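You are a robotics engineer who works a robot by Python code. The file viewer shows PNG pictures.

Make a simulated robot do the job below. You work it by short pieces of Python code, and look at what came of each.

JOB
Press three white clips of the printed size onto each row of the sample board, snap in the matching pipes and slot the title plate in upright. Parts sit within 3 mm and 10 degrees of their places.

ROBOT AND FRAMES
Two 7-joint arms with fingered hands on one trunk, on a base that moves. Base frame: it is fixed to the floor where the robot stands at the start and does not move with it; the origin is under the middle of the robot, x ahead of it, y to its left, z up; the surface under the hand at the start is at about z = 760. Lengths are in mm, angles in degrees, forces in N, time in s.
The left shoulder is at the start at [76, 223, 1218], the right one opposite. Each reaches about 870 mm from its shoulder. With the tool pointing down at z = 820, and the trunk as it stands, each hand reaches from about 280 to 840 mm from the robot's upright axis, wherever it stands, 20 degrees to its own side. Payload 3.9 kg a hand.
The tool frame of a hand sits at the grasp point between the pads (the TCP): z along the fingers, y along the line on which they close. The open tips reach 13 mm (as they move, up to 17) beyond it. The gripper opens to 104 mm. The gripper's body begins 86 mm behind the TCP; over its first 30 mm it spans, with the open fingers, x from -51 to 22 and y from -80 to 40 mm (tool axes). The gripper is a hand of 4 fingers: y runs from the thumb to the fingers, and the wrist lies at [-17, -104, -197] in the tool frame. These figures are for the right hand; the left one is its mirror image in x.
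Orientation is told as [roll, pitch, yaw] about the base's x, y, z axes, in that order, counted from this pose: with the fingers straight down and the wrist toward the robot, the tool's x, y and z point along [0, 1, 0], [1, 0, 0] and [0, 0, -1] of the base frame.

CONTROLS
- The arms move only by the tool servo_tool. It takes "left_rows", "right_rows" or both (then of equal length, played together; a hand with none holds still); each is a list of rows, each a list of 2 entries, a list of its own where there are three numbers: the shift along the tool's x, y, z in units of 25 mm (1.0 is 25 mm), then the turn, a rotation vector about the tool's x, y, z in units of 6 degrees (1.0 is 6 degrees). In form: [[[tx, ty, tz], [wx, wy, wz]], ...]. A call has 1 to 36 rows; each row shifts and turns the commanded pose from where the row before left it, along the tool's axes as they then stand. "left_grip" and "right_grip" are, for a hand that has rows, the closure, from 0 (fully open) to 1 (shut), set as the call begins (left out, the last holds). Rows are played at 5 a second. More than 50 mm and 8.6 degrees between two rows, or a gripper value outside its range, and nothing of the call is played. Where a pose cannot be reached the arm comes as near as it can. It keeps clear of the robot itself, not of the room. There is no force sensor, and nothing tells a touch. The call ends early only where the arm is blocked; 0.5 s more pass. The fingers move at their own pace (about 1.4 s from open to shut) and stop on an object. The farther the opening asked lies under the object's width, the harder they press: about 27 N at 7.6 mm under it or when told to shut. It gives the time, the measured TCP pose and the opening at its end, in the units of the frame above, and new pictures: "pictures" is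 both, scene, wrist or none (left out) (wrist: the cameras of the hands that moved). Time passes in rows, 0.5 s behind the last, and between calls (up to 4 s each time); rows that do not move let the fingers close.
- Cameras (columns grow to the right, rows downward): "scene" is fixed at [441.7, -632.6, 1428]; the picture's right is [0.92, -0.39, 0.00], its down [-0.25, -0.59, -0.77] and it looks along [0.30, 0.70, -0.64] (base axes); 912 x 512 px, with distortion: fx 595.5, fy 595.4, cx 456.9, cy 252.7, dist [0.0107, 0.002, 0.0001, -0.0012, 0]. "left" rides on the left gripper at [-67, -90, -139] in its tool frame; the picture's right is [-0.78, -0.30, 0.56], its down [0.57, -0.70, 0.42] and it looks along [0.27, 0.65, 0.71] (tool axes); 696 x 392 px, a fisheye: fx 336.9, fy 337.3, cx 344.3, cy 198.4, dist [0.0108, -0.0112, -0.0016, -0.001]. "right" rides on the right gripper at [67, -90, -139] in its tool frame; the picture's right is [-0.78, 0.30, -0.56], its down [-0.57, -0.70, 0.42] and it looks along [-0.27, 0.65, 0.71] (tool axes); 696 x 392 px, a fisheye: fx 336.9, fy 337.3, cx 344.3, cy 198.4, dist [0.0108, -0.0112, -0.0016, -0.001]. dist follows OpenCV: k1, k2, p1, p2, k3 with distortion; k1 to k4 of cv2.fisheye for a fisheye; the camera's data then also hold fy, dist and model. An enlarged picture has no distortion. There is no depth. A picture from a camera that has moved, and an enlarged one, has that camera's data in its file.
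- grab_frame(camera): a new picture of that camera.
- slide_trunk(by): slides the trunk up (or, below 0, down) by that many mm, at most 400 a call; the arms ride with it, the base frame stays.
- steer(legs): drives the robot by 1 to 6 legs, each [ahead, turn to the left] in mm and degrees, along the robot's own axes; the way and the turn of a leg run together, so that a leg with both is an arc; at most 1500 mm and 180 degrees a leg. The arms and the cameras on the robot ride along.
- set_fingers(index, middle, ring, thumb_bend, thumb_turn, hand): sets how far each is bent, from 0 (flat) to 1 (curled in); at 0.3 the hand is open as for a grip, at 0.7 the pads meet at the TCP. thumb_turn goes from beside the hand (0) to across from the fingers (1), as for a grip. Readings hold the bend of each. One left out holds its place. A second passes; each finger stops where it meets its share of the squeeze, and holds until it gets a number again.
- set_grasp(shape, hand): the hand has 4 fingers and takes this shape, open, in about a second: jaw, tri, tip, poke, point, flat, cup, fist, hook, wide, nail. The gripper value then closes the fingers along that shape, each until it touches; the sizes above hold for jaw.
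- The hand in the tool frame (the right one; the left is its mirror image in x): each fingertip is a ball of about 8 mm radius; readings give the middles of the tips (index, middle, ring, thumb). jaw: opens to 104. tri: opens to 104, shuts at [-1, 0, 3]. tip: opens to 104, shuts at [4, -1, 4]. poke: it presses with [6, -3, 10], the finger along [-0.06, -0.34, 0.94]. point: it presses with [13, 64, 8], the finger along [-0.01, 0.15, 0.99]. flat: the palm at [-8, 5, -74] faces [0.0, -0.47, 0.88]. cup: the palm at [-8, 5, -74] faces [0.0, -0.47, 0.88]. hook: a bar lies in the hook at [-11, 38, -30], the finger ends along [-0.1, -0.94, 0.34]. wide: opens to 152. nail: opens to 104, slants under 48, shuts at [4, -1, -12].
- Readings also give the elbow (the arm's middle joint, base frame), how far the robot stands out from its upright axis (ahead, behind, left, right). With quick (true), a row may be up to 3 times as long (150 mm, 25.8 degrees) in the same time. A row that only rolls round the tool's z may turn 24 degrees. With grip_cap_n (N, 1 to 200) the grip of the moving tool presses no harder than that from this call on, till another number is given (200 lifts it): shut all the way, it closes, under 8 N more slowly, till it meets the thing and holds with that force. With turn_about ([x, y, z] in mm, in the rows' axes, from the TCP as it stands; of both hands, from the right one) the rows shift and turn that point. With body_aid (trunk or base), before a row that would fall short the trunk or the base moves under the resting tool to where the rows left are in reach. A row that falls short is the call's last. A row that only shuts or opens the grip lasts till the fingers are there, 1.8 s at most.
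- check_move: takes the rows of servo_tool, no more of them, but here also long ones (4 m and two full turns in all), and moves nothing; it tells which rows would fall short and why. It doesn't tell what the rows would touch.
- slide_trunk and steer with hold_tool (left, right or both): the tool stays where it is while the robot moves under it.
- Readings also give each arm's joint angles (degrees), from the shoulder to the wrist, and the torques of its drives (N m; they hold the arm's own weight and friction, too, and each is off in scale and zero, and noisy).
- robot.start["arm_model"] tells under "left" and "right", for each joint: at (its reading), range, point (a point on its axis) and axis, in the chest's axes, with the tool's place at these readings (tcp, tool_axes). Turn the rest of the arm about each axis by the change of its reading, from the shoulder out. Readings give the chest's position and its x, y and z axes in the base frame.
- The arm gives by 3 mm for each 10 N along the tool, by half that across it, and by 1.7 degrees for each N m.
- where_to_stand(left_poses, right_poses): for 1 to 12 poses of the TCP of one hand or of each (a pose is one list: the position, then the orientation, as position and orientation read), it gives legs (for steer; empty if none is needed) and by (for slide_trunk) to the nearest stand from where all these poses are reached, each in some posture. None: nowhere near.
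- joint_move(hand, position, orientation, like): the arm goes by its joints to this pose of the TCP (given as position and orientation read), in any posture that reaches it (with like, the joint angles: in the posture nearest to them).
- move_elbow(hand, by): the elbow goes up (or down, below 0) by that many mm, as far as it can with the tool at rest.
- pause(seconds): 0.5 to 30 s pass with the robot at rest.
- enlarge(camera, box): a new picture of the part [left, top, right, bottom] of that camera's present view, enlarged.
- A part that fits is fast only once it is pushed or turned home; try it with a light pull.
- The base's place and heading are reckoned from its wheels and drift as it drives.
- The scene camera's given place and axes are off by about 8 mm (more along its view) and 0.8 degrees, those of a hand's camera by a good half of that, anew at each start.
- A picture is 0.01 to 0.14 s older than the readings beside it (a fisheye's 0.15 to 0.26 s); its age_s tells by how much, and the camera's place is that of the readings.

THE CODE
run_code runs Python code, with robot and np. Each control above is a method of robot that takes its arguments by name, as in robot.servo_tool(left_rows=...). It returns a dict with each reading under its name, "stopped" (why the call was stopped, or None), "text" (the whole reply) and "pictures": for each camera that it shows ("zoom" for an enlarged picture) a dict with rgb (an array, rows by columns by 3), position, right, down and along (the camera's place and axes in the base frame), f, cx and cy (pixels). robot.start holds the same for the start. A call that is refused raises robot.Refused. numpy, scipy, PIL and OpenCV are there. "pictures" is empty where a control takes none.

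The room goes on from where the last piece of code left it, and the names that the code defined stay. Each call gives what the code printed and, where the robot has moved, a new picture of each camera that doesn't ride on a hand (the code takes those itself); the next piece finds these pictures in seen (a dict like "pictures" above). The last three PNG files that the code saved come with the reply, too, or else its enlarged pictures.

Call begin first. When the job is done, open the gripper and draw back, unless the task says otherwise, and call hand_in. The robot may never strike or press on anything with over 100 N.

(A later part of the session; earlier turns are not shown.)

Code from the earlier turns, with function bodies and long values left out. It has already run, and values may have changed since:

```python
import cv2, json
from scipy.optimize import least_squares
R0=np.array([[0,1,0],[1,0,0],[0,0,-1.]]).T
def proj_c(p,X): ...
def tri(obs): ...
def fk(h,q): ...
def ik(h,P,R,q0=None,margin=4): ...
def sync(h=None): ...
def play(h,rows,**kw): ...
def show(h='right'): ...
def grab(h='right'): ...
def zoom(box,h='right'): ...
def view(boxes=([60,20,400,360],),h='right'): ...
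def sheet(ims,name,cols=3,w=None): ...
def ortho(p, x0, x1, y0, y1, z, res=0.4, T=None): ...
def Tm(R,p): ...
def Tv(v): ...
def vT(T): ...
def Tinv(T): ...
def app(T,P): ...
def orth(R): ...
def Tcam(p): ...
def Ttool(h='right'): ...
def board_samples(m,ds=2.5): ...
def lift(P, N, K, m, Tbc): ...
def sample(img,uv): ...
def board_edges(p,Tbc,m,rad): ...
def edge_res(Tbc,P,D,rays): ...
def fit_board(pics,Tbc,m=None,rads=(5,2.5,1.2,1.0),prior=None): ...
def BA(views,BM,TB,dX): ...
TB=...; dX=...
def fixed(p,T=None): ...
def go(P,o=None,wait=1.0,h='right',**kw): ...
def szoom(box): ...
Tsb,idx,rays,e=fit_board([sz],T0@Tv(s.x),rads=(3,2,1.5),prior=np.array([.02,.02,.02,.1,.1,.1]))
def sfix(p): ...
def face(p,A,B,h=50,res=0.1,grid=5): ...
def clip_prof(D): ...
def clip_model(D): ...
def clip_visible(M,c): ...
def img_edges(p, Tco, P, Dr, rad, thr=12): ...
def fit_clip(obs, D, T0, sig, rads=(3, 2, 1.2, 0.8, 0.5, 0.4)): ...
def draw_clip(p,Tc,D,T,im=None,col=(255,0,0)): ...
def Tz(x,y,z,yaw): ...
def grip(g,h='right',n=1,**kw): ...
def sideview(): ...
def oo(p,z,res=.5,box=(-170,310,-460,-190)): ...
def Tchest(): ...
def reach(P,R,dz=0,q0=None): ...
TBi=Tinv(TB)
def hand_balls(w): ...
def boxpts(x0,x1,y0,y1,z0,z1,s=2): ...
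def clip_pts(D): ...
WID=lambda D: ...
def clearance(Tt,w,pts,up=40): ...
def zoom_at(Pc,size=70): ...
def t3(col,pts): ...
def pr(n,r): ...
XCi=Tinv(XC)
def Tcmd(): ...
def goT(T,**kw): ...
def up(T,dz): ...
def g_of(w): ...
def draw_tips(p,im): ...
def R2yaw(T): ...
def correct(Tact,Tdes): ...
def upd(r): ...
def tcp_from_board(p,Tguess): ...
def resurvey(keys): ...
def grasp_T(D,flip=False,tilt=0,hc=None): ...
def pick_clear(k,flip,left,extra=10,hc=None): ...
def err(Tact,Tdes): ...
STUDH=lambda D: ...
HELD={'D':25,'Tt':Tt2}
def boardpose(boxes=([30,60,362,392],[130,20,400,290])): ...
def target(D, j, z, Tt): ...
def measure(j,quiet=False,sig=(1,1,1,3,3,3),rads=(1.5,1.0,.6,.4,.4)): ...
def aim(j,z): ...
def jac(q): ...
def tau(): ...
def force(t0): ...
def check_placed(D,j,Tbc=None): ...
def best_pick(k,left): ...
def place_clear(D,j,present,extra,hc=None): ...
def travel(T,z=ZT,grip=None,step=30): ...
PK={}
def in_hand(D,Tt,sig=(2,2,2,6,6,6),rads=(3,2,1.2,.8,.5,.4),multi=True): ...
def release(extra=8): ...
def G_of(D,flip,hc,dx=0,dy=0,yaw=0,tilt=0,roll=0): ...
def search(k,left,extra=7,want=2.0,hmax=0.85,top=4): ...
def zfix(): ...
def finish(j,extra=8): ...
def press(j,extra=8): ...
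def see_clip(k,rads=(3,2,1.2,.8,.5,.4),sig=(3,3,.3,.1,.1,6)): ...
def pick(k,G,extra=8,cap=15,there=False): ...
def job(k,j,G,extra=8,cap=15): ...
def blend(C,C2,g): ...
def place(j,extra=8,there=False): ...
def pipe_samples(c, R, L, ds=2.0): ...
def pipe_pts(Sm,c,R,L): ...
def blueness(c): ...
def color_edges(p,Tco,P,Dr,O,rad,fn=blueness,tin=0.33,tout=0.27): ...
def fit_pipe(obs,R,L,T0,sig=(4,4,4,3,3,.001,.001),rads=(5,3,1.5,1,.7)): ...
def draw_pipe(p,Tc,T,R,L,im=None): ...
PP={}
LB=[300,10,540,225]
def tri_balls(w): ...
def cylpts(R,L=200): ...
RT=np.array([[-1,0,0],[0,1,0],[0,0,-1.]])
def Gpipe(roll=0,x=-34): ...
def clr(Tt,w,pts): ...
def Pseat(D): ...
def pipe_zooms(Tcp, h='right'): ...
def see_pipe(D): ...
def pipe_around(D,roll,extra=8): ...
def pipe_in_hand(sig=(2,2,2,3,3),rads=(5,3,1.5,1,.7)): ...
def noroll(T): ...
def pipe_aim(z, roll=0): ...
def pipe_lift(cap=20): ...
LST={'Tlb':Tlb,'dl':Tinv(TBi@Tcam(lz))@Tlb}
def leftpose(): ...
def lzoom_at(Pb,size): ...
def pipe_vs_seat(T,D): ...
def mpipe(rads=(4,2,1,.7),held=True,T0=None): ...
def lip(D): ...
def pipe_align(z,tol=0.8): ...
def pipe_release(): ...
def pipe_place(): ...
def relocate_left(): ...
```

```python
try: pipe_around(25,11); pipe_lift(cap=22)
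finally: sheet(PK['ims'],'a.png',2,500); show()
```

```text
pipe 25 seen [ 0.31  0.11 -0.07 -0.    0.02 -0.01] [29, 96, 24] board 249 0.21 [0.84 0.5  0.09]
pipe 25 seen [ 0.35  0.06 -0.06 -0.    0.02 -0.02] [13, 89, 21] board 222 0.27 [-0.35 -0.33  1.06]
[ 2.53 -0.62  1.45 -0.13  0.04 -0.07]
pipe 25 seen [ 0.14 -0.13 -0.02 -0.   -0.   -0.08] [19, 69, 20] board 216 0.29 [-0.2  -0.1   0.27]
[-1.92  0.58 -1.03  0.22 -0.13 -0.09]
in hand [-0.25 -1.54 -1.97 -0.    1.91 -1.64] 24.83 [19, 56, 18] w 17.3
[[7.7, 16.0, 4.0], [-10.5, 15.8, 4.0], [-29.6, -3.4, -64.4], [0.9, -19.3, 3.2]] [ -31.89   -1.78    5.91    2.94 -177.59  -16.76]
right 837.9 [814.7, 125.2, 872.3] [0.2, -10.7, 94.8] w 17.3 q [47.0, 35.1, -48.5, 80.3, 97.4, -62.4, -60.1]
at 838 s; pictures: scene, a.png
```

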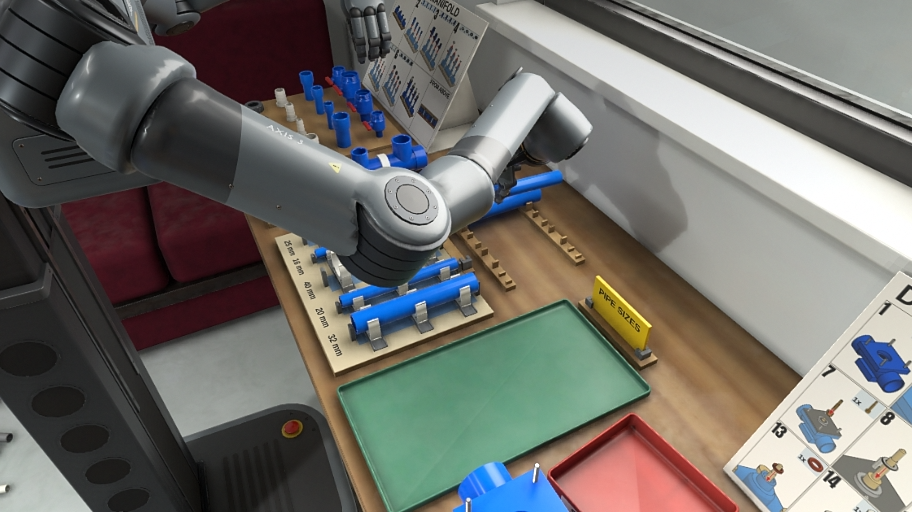

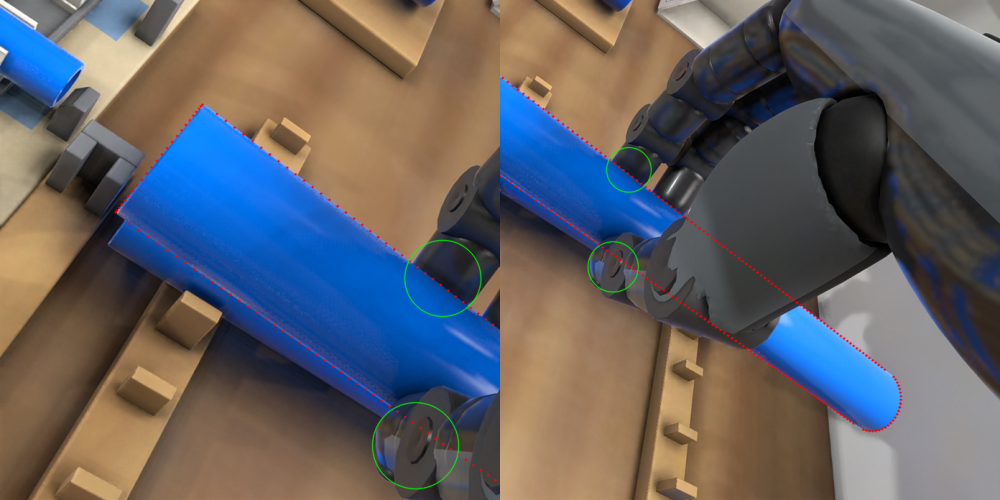

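```python
try: pipe_place()
finally: sheet(HELD['ims'],'a.png',3,600); show()
```

```text
x 0.65 y [0.1  0.45 0.8 ] z [28.01 28.53 29.05] | slip [ 0.07  0.24 -0.77 -0.4  -0.24] [42, 178, 32] b 213 247 | tool-cmd [0.57 0.15 1.6 ]
x 0.0 y [-1.14  0.46  2.06] z [17.37 17.22 17.07] | slip [ 0.49  0.88  0.02 -0.06  1.47] [42, 187, 39] b 191 220 | tool-cmd [ 0.09 -0.15  1.15]
x 0.57 y [-1.56 -1.   -0.44] z [18.26 17.99 17.73] | slip [ 0.07  0.02 -0.04  0.02  0.06] [43, 157, 29] b 189 236 | tool-cmd [ 0.7  -1.24  1.67]
x -0.15 y [ 0.88  0.26 -0.35] z [17.54 17.62 17.7 ] | slip [-0.25 -0.34 -0.04 -0.02 -0.42] [40, 172, 39] b 188 240 | tool-cmd [ 0.54 -0.27  1.43]
x -1.08 y [ 0.8   0.09 -0.62] z [13.43 13.38 13.33] | slip [-0.05 -0.06  0.23  0.03 -0.07] [36, 187, 36] b 176 212 | tool-cmd [-0.31 -0.51  2.  ]
    F [ 0.17 -0.37 -0.36]
x -0.77 y [ 0.75  0.05 -0.65] z [8.89 8.93 8.97] | slip [-0.    0.09 -0.19 -0.05 -0.01] [36, 170, 34] b 172 194 | tool-cmd [ 0.   -0.58  2.75]
    F [ 0.22 -1.08  0.37]
x -0.88 y [0.36 0.34 0.33] z [4.57 3.8  3.03] | slip [ 0.14  0.61 -0.58  0.57  0.61] [30, 158, 29] b 171 202 | tool-cmd [-0.23 -0.82  3.28]
    F [ 0.67 -1.68 -0.24]
x -0.38 y [0.52 0.4  0.28] z [-0.    0.04  0.09] | slip [-0.02  0.14  0.27 -0.54 -0.2 ] [29, 127, 32] b 165 194 | tool-cmd [ 0.29 -0.91  2.55]
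    F [-0.39 -1.7   0.76]
x 0.02 y [ 0.1   0.03 -0.04] z [0.05 0.22 0.39] | slip [-0.01 -0.73  1.05  0.14  0.09] [30, 127, 33] b 164 211 | tool-cmd [ 0.66 -0.74  9.46]
    F [-0.21 -5.37 14.6 ]
x 0.02 y [-0.16 -0.07  0.01] z [-0.31 -0.1   0.12] | slip [ 0.09  0.36 -1.99 -0.4   0.1 ] [30, 129, 33] b 159 198 | tool-cmd [ 0.61 -0.76  0.8 ]
    pull [ 0.64 -3.86 -3.34]
x 0.04 y [-0.11 -0.04  0.03] z [-0.29 -0.09  0.11] | slip [ 0.07  0.29 -0.87  0.01 -0.01] [29, 126, 33] b 168 192 | tool-cmd [ 0.57 -0.85  0.01]
    pull [ 0.67 -3.1  -5.85]
x 0.0 y [ 0.54  0.24 -0.06] z [0.09 0.34 0.59] | slip [ 0.    0.24  0.34 -0.19 -0.23] [47, 216, 34] b 230 225 | tool-cmd [ 1.25 -0.05  3.8 ]
right 862.4 [571.4, 247.7, 857.1] [-1.3, -0.2, 95.3] w 35.7 q [36.5, 32.2, -72.0, 121.3, 47.1, -58.9, -7.5]
at 862 s; pictures: scene, a.png
```

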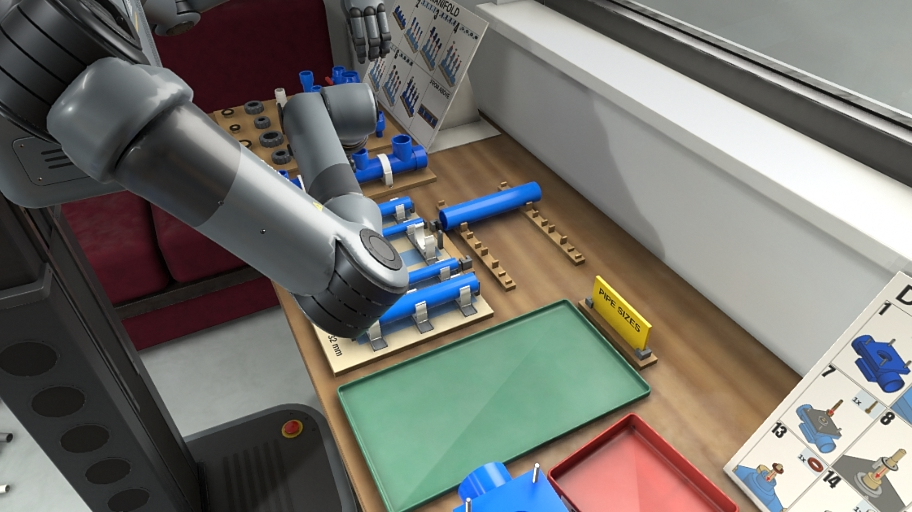

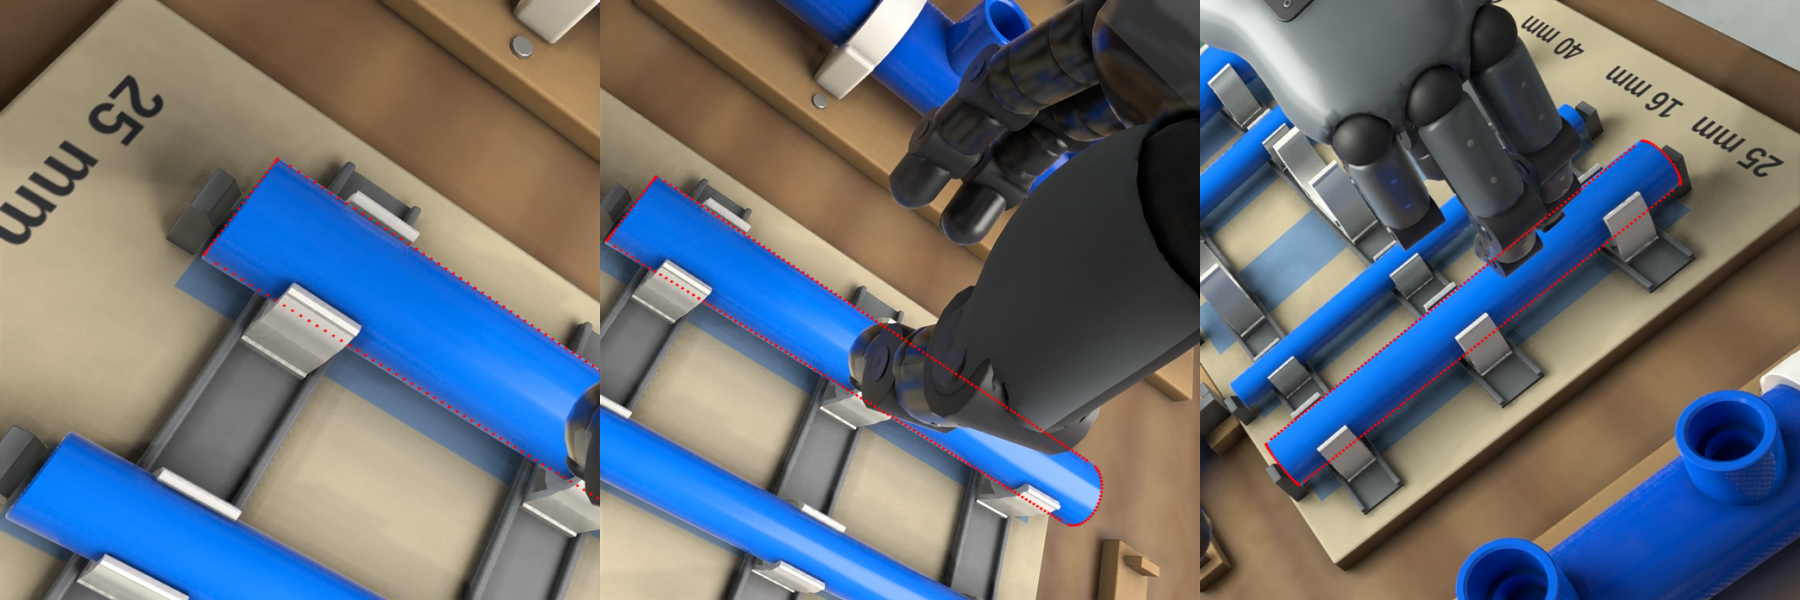

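```python
def Gpipe(roll=0,x=-34): return Tv([x,0,0,roll,0,0])@Tm(RT,[0,0.4,1.0])
try: pipe_around(40,0,extra=10); pipe_lift(cap=24)
finally: sheet(PK['ims'],'a.png',2,500); show()
```

```text
pipe 40 seen [ 0.25  1.99 -0.04  0.    0.02  0.05] [21, 91, 24] board 286 0.15 [-0.98 -1.1   0.44]
pipe 40 seen [ 0.36  2.03 -0.04 -0.    0.02  0.08] [18, 79, 22] board 271 0.17 [ 0.34  0.32 -0.24]
[ 0.51 -0.88  0.57 -0.07  0.06 -0.13]
pipe 40 seen [ 0.26  1.88 -0.06 -0.    0.02  0.06] [11, 26, 22] board 246 0.27 [ 0.51 -0.16  0.03]
[-0.54 -0.13  0.48 -0.14  0.08 -0.13]
in hand [ 0.42  0.52 -0.55  0.    0.02  0.44] 39.84 [18, 75, 18] w 30.9
[[9.7, 22.9, 3.3], [-10.8, 23.1, 2.7], [-29.9, -4.7, -63.3], [-0.8, -26.9, 3.0]] [ -33.86   -0.04    1.13   -0.49 -179.88   -0.2 ]
right 876.3 [809.9, 191.2, 876.2] [0.5, 0.3, 95.1] w 30.9 q [54.2, 25.7, -55.5, 78.1, 83.8, -64.1, -45.2]
at 876 s; pictures: scene, a.png
```

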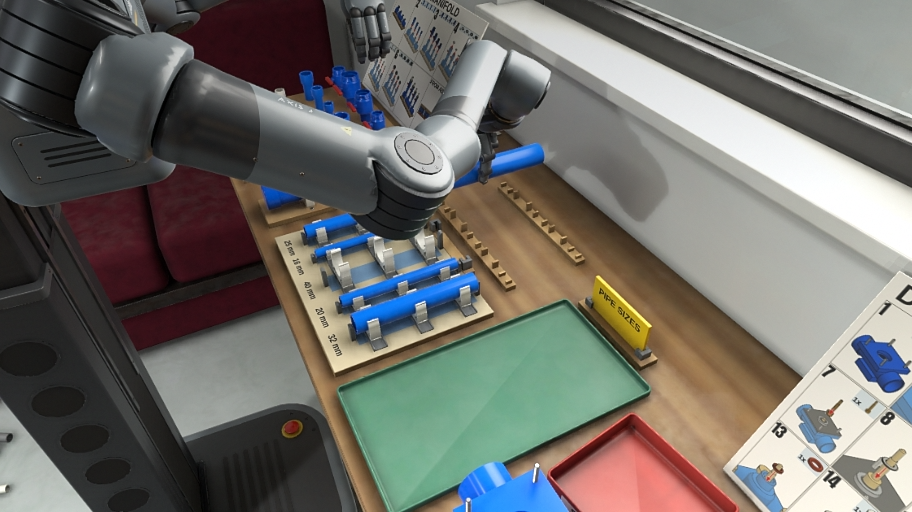

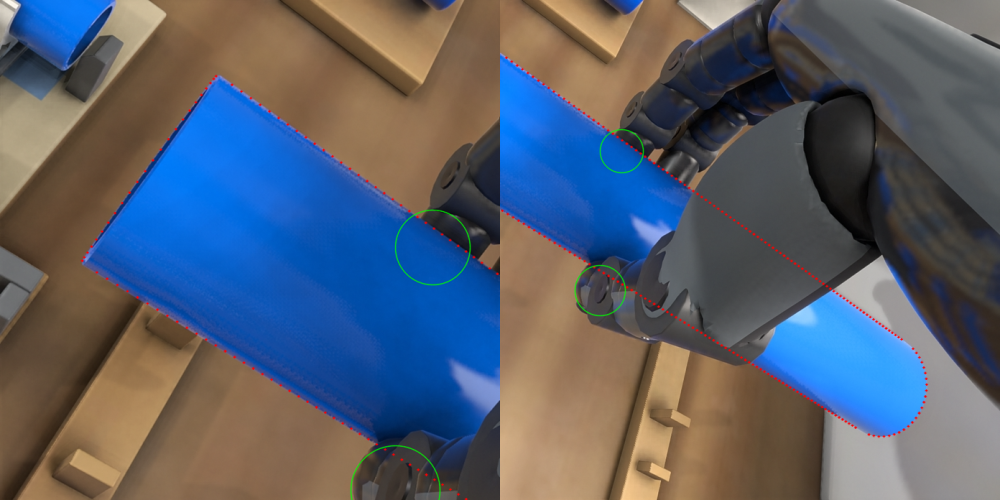

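```python
try: pipe_place()
finally: sheet(HELD['ims'],'a.png',3,600); show()
```

```text
x 0.29 y [1.1  0.73 0.36] z [40.02 37.92 35.83] | slip [ 0.12  0.48  0.39  1.53 -0.64] [30, 162, 29] b 233 275 | tool-cmd [0.17 0.05 1.58]
x 0.97 y [-0.73 -0.52 -0.32] z [26.3  26.61 26.92] | slip [-0.08 -0.54 -0.45 -0.31  0.42] [36, 141, 33] b 230 243 | tool-cmd [1.2  0.32 2.69]
x 0.24 y [-0.17  0.07  0.32] z [25.25 25.78 26.3 ] | slip [-0.05 -0.09  0.04 -0.01  0.03] [37, 143, 30] b 236 261 | tool-cmd [1.17 0.56 2.05]
x 1.56 y [-1.97 -0.57  0.83] z [20.53 21.65 22.78] | slip [-0.03 -0.27  0.6  -0.48  0.87] [25, 115, 19] b 234 241 | tool-cmd [2.55 0.31 2.34]
    F [ 0.43  0.78 -0.11]
x 0.75 y [-0.76 -0.53 -0.31] z [16.61 17.12 17.63] | slip [ 0.04  0.34 -0.63  0.48 -0.89] [37, 98, 30] b 220 227 | tool-cmd [ 1.73 -0.06  3.42]
    F [ 0.15 -0.11  0.65]
x 1.17 y [-0.47 -0.35 -0.23] z [11.21 11.51 11.8 ] | slip [-0.04  0.02  0.06  0.14 -0.07] [24, 97, 29] b 225 228 | tool-cmd [2.18 0.15 2.76]
    F [ 0.51  0.57 -0.45]
x 1.13 y [-0.3  -0.13  0.04] z [6.14 6.51 6.87] | slip [ 0.14 -0.03  0.   -0.04  0.04] [23, 109, 26] b 215 206 | tool-cmd [1.98 0.38 2.75]
    F [ 0.41  0.54 -0.01]
x 1.13 y [0.03 0.2  0.36] z [2.09 2.4  2.71] | slip [-0.02  0.02 -0.01  0.04 -0.  ] [26, 107, 33] b 208 198 | tool-cmd [1.98 0.69 3.65]
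    F [ 0.76  1.04 -0.96]
x 0.94 y [-0.45 -0.41 -0.37] z [0.95 0.84 0.73] | slip [-0.07 -0.1  -0.01  0.3  -0.09] [19, 99, 27] b 225 173 | tool-cmd [1.9  0.17 4.02]
    F [0.58 1.28 0.35]
x 0.13 y [0.17 0.18 0.2 ] z [0.36 0.33 0.29] | slip [-0.56 -0.28  4.31  0.22 -0.11] [18, 112, 26] b 192 192 | tool-cmd [1.6  0.98 7.88]
    F [-0.55 -0.17  9.86]
x 0.06 y [0.17 0.2  0.23] z [0.38 0.4  0.42] | slip [-0.36  0.36  2.5   0.   -0.  ] [20, 103, 25] b 184 197 | tool-cmd [1.92 0.66 8.52]
    F [-0.74 -1.66 11.56]
x 0.07 y [0.21 0.23 0.25] z [0.4  0.35 0.3 ] | slip [-0.25  0.51 -1.12 -0.39  0.02] [19, 104, 26] b 197 189 | tool-cmd [2.18 0.19 1.1 ]
    pull [-2.46  0.49 -4.48]
x 0.09 y [0.18 0.22 0.26] z [0.4  0.35 0.3 ] | slip [ 0.3   0.12 -0.09  0.11  0.15] [18, 100, 24] b 193 187 | tool-cmd [ 1.91  0.12 -0.57]
    pull [-1.35  0.91 -7.22]
x 0.08 y [0.06 0.1  0.15] z [0.49 0.47 0.45] | slip [0.08 0.1  0.47 0.02 0.03] [34, 158, 28] b 332 176 | tool-cmd [2.85 0.13 3.83]
right 903.3 [582.5, 120.5, 857.9] [-1.8, 0.0, 94.9] w 50.9 q [26.1, 54.4, -61.9, 133.5, 57.5, -54.7, -21.3]
at 903 s; pictures: scene, a.png
```

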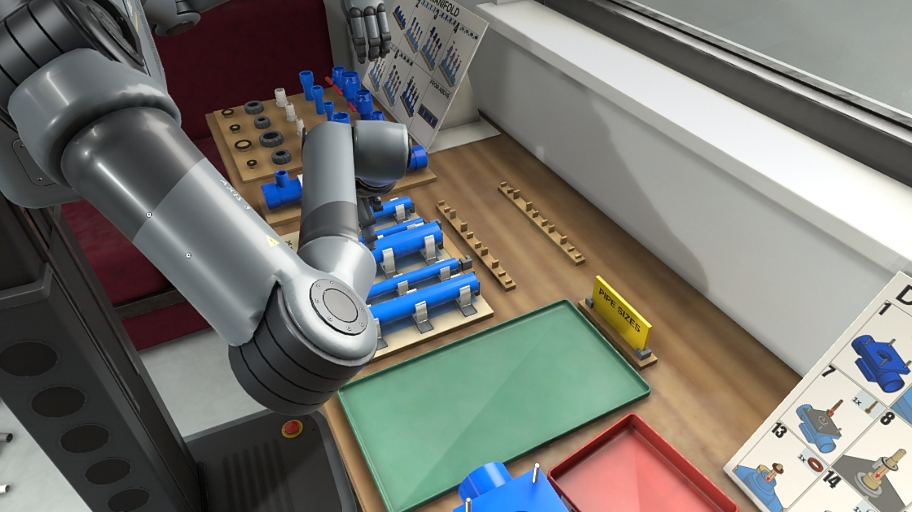

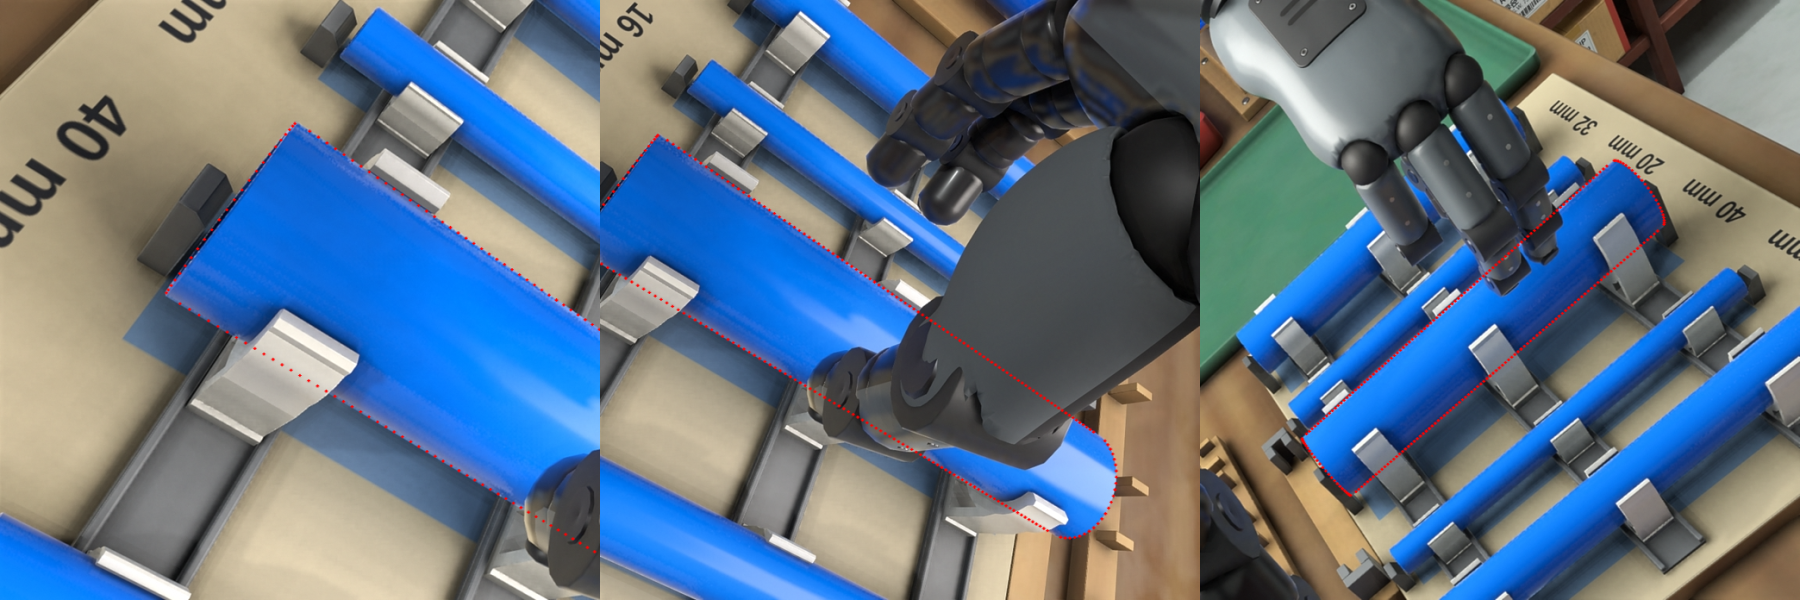

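```python
goT(up(Tcmd(),45),wait=0)
SL=[]
for P,o in [([790,150,900],[15,10,60]),([780,60,900],[15,10,20])]:
    go(P,o); Tbc,n,e,ps=boardpose(); print(n,e,vT(Tinv(TBi@Tcam(ps[0])@dX)@Tbc))
    SL.append([fixed(zoom_at(app(Tinv(Tbc),[120,y,12]),64),Tbc) for y in (50,-66)])
go([850,-110,900],[0,0,5]); Tbc,n,e,ps=boardpose(([0,60,332,392],)); print(n,e,vT(Tinv(TBi@Tcam(ps[0])@dX)@Tbc))
PZ=[(zoom_at(app(Tinv(Tbc),[254,-295,25]),230),Tbc)]
go([760,60,940],[0,0,20]); PZ.append((szoom([560,260,680,380]),Tsb))
sheet([z for s_ in SL for z in s_],'a.png',2); sheet([p for p,_ in PZ],'b.png',2)
```

```text
403 0.15794558885126597 [ 0.   -0.4  -0.18  0.03 -0.01  0.02]
321 0.11595713420176068 [-0.46 -0.39  0.14 -0.11 -0.17 -0.05]
55 0.25927386586983847 [-1.6   0.88  0.88 -0.07 -0.21  0.06]
at 916 s; pictures: scene, a.png, b.png
```

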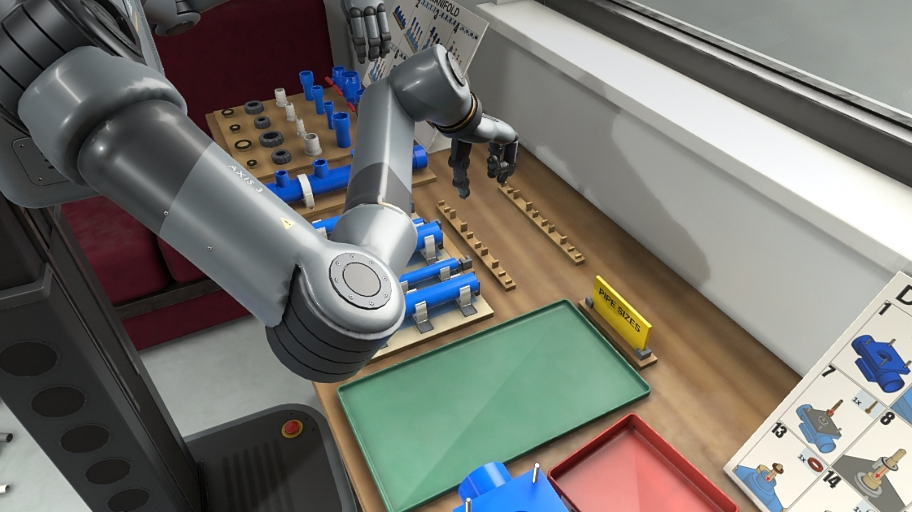

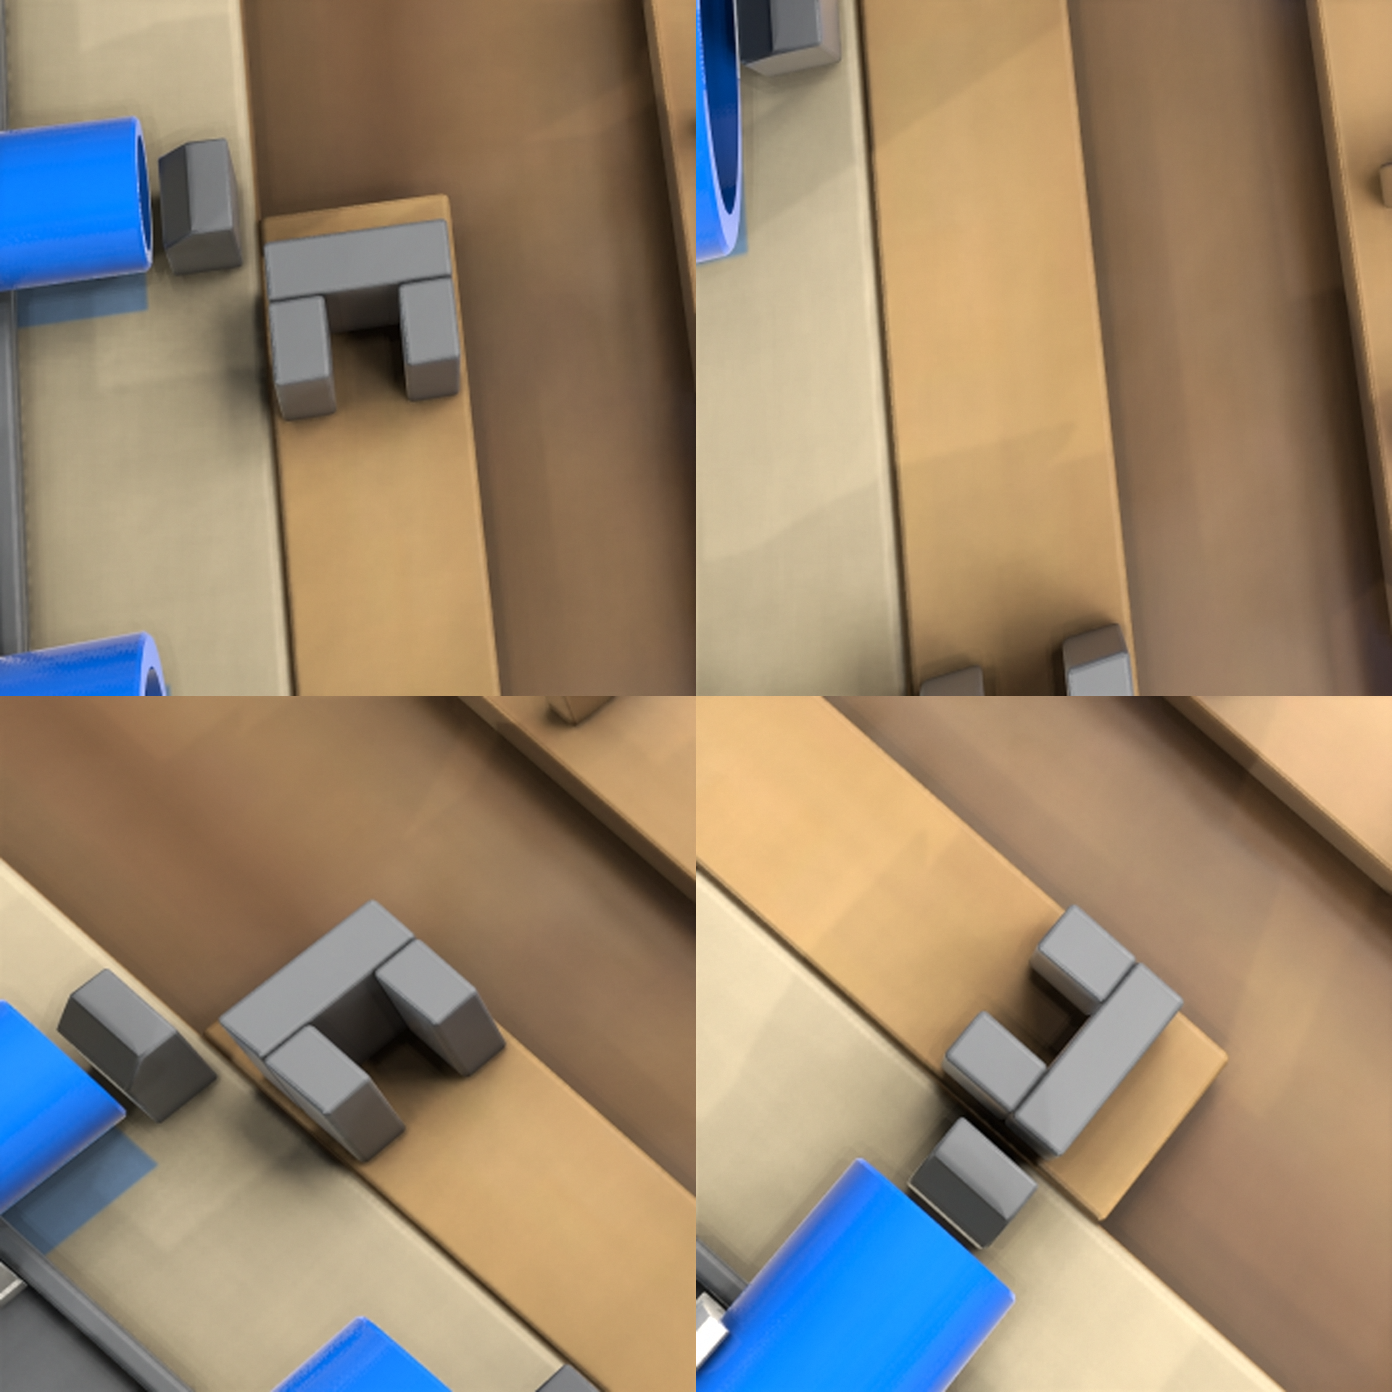

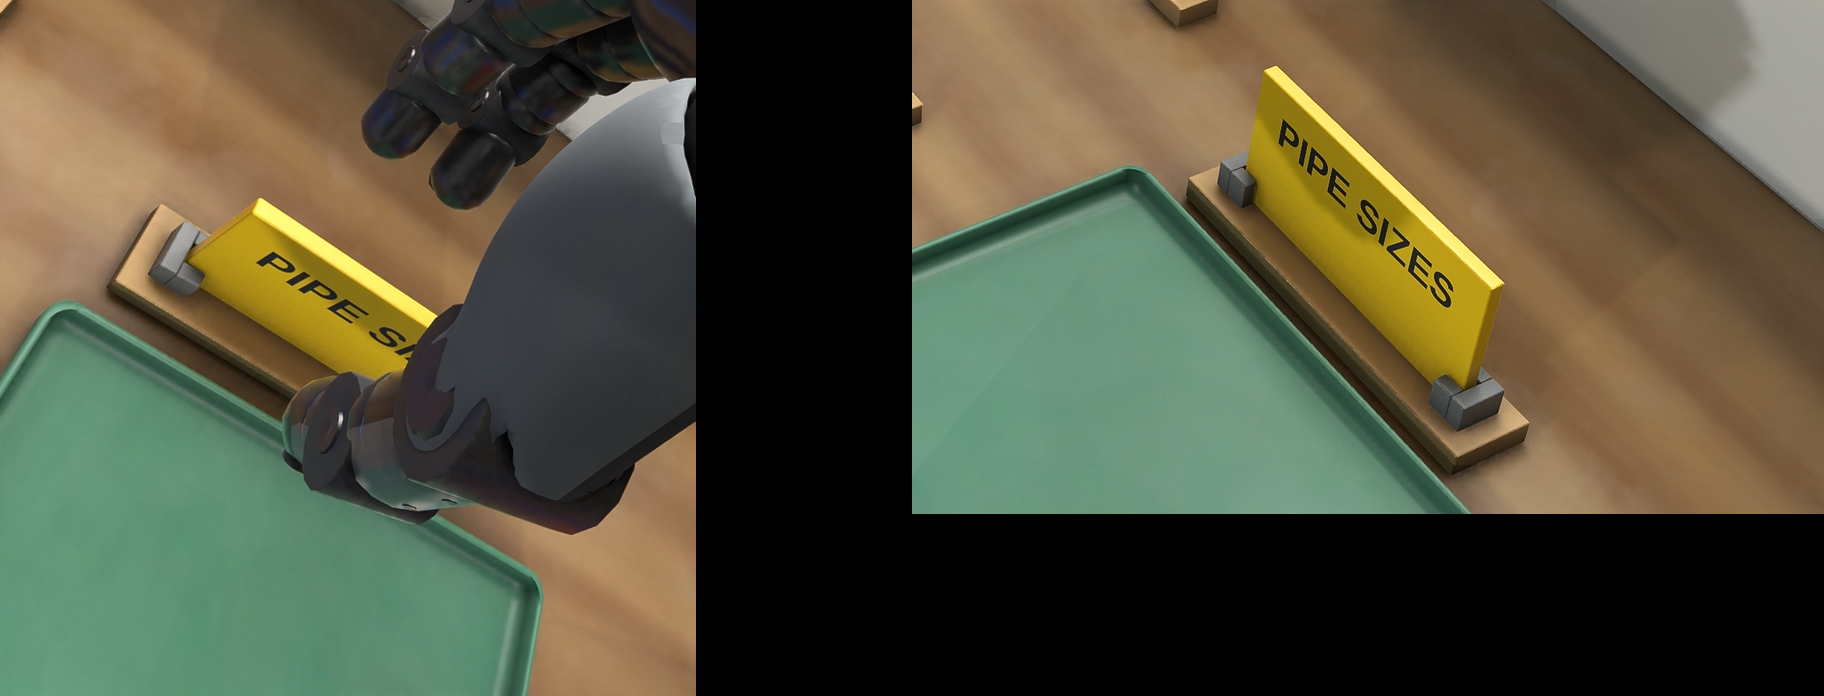

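```python
print(tri([(SL[0][0],[445,220]),(SL[1][0],[373,901-696])]), tri([(SL[0][0],[265,244]),(SL[1][0],[220,1022-696])]), tri([(SL[0][0],[336,412]),(SL[1][0],[405,1131-696])]))
def og(p,y0,z=18):
    im=ortho(p,105,135,y0-15,y0+15,z,0.05).copy()
    for x in range(105,136,5):
        for y in range(y0-15,y0+16,5): cv2.circle(im,(int((y0+15-y)/.05),int((135-x)/.05)),2,(255,0,0),-1)
    return im
sheet([og(SL[0][0],50),og(SL[1][0],50),og(SL[1][1],-65)],'a.png',3)
Pb=fixed(*PZ[0]); Ps=fixed(*PZ[1])
print(tri([(Pb,[259,198]),(Ps,[1274-912,66])]),tri([(Pb,[253,212]),(Ps,[1264-912,71])]))
```

```text
(array([128.83,  59.67,  15.48]), [0.0869170601403557, 0.08691706014034498]) (array([111.12,  59.88,  14.75]), [0.049306275333866306, 0.04930627533386806]) (array([116.15,  45.38,  -2.91]), [0.21274037837814153, 0.2127403783781174])
(array([ 258.5 , -236.89,   57.22]), [0.034099256432538555, 0.034099256432537896]) (array([ 253.79, -237.26,   57.04]), [0.047232027611370395, 0.04723202761142256])
at 916 s; pictures: a.png
```

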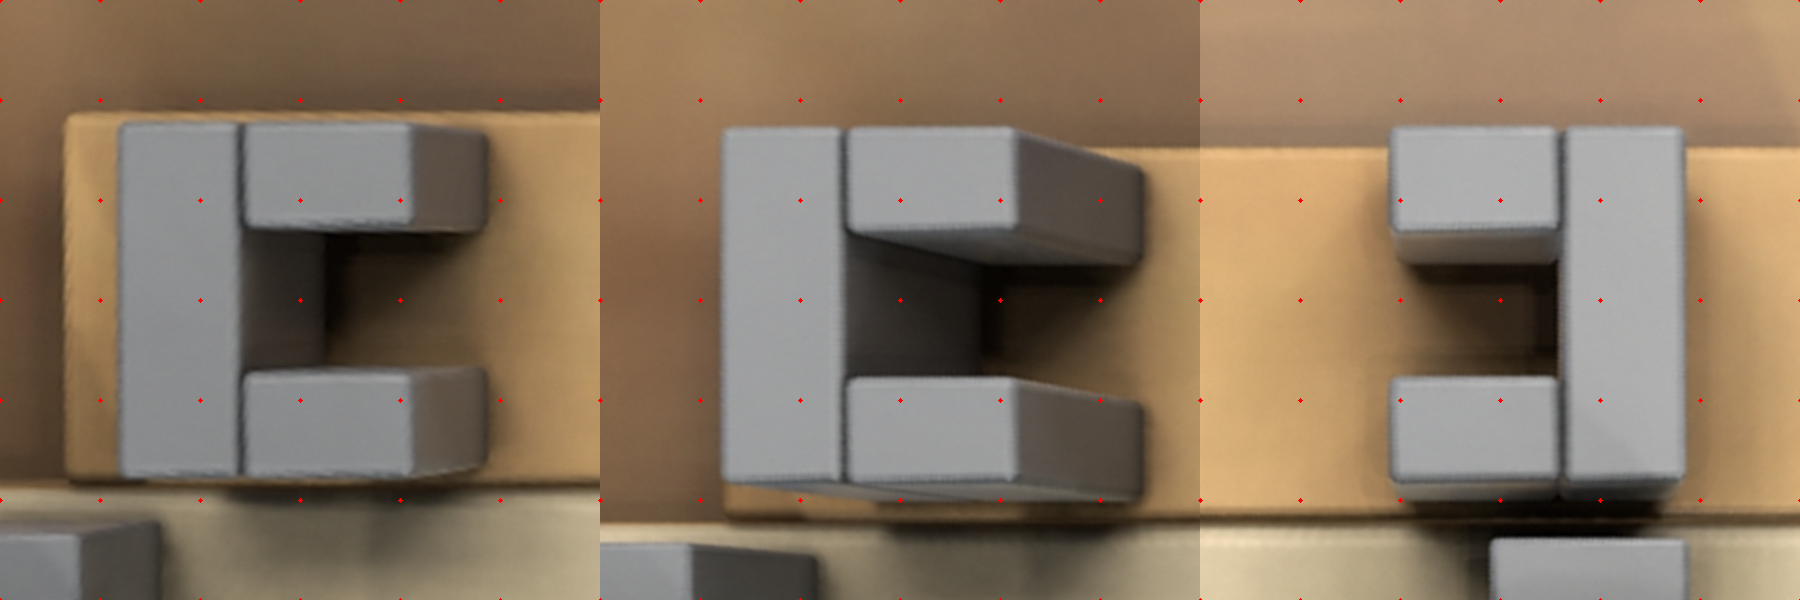

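```python
def yellow(c): return (c[...,0]+c[...,1]-2*c[...,2])/np.maximum(c.sum(-1),1)
def box_samples(c,dims,ds=1.5):
    # plate frame: x through, y along, z up, origin in the middle of the lower face. unit coordinates
    h=np.array(dims)/2; cc=np.array(c)-[0,0,h[2]]; U=[];Dr=[];O=[]
    for ax in range(3):
        a_,b_=[i for i in range(3) if i!=ax]
        for sa in (-1,1):
            for sb in (-1,1):
                if (cc[a_]*sa>h[a_])==(cc[b_]*sb>h[b_]): continue
                n=max(3,int(2*h[ax]/ds))
                for f in np.linspace(-1+1/h[ax],1-1/h[ax],n):
                    u=np.zeros(3); u[ax]=f; u[a_]=sa; u[b_]=sb; U.append(u); Dr.append(np.eye(3)[ax]); o=np.zeros(3); o[a_]=sa; o[b_]=sb; O.append(o)
    return np.array(U),np.array(Dr),np.array(O)
def box_pts(U,dims): return U*np.array(dims)/2+[0,0,dims[2]/2]
def fit_box(obs,dims,T0,sig,rads=(4,2,1,.7,.5)):
    x=np.zeros(9); sig=np.array(sig,float); dims=np.array(dims,float)
    for rad in rads:
        T=T0@Tv(x[:6]); dm=dims+x[6:]; dat=[]
        for p,Tc in obs:
            Tco=Tinv(Tc)@T; U,Dr,O=box_samples(Tinv(Tco)[:3,3],dm); ok,Ry=color_edges(p,Tco,box_pts(U,dm),Dr,O,rad,yellow,.6,.52)
            dat.append((Tc,U[ok],Dr[ok],Ry[ok]))
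        def f(v,split=False):
            Ti=Tinv(T0@Tv(v[:6])); rs=[]
            for Tc,U,Dr,Ry in dat:
                Toc=Ti@Tc; P=box_pts(U.reshape(-1,3),dims+v[6:]); rs.append(edge_res(Toc,P,Dr.reshape(-1,3),Ry)*np.linalg.norm(P-Toc[:3,3],axis=1)/1000)
            return rs if split else np.concatenate(rs)
        fs=max(rad/4,0.15)
        def ff(v):
            r=f(v); return np.r_[np.sign(r)*np.sqrt(np.log1p((r/fs)**2))*0.5,v/sig]
        x=least_squares(ff,x).x
    return T0@Tv(x[:6]),dims+x[6:],[(int((abs(r)<.3).sum()),len(r)) for r in f(x,True)]
def draw_box(p,Tc,T,dims,im=None,col=(255,0,0)):
    im=p['rgb'].copy() if im is None else im; Tco=Tinv(Tc)@T; U,_,_=box_samples(Tinv(Tco)[:3,3],dims); Pc=app(Tco,box_pts(U,dims))
    for u,v in proj_c(p,Pc[Pc[:,2]>20]):
        if abs(u)<3000 and abs(v)<3000: cv2.circle(im,(int(u*8),int(v*8)),8,col,-1,cv2.LINE_AA,3)
    return im
TP0,PD,n=fit_box(PZ,[6,120,60],Tz(256,-297,-3,0),[3,3,3,1,1,2,1,3,3],rads=(5,3,2,1,.7,.5)); print(vT(TP0),PD,n)
sheet([draw_box(p,Tc,TP0,PD) for p,Tc in PZ],'a.png',2)
```

```text
[ 255.63 -297.36   -0.64   -0.7     0.65   -0.42] [  5.89 119.38  51.43] [(47, 51), (194, 197)]
at 916 s; pictures: a.png
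```

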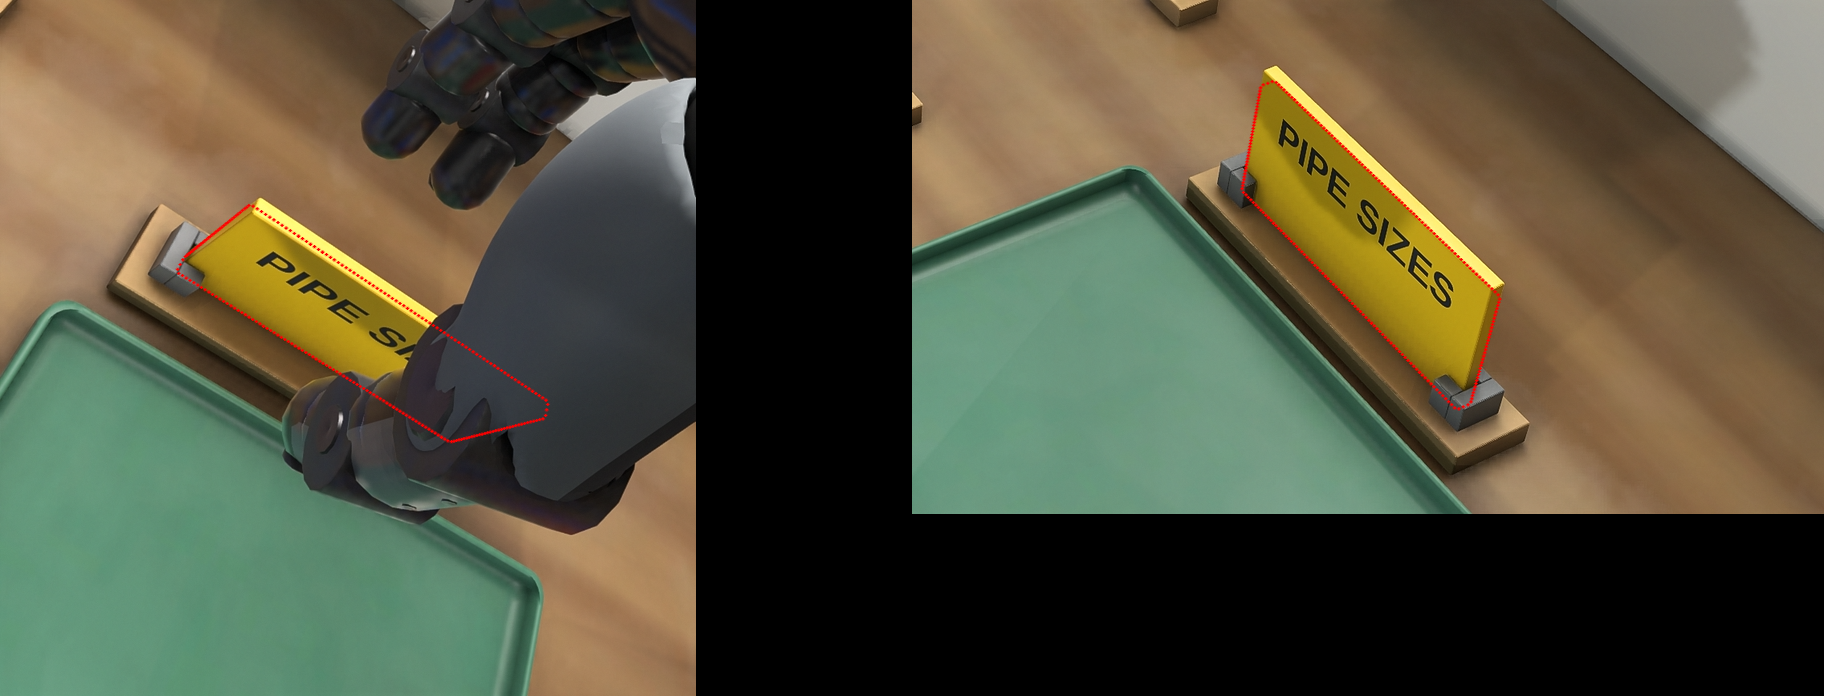

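```python
def yellow(c): return np.minimum((c[...,1]-c[...,2])/np.maximum(c.sum(-1),1),0.25)
import inspect
_ce=color_edges
def color_edges(p,Tco,P,Dr,O,rad,fn=blueness,tin=0.33,tout=0.27):
    if fn is yellow: tin,tout=0.205,0.185
    return _ce(p,Tco,P,Dr,O,rad,fn,tin,tout)
TP0,PD,n=fit_box(PZ,[6,120,58],Tz(256,-297,-1,0),[3,3,3,1,1,2,1,3,3],rads=(4,3,2,1,.7,.5)); print(vT(TP0),PD,n)
sheet([draw_box(p,Tc,TP0,PD) for p,Tc in PZ],'a.png',2)
```

```text
[ 255.83 -297.17   -0.54   -0.56    0.57   -0.4 ] [  6.44 118.88  56.74] [(93, 103), (123, 129)]
at 916 s; pictures: a.png
```

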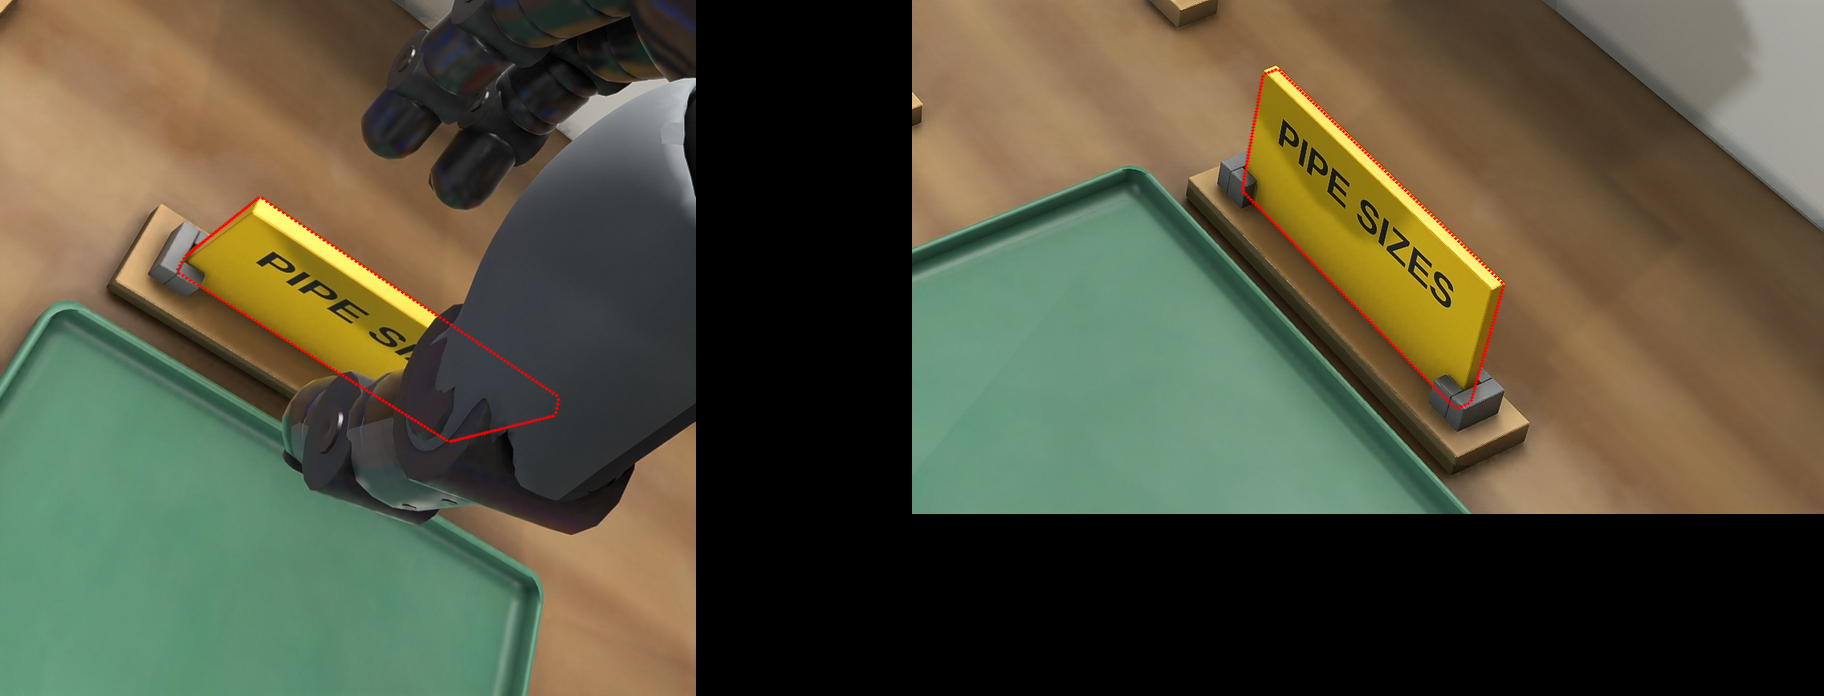

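```python
PD=np.array([5.6,119.4,59.4]); TP0=Tz(256,-297.2,-1.8,0)
GP=Tm(R0,[0.4,-30,50.5])
def see_plate():
    z0=zoom([100,120,372,392]); Tbc=TBi@Tcam(z0)@dX
    T,dm,n=fit_box([(z0,Tbc)],PD,TP0,[3,3,.5,.1,.5,1,.001,.001,.001]); print('plate seen',vT(Tinv(TP0)@T),n)
    return T,TB@Tbc@XCi,draw_tips(z0,draw_box(z0,Tbc,T,PD))
Tg=TB@TP0@GP
travel(Tg,z=900,grip=g_of(24)); goT(up(Tg,32),step=12,wait=.8)
T,Tact,im=see_plate(); print(err(Tact,up(TB@T@GP,32)))
goT(correct(Tact,TB@T@GP),step=6,wait=.6)
T,Tact,im2=see_plate(); print(err(Tact,TB@T@GP)); show()
sheet([im,im2],'a.png',2)
```

```text
plate seen [ 0.87 -1.07 -0.15  0.03 -0.01  0.1 ] [(134, 140)]
[-2.11 -3.53 -2.47 -0.28 -0.16 -0.37]
plate seen [ 1.25 -0.22 -0.03 -0.   -0.18  0.02] [(105, 107)]
[-0.3   0.43  0.69  0.36 -0.21  0.12]
right 923.9 [898.4, -183.4, 821.0] [-0.3, 0.0, 4.7] w 26.3 q [28.8, 53.9, -45.2, 84.1, 39.3, -43.3, 35.9]
at 924 s; pictures: scene, a.png
```

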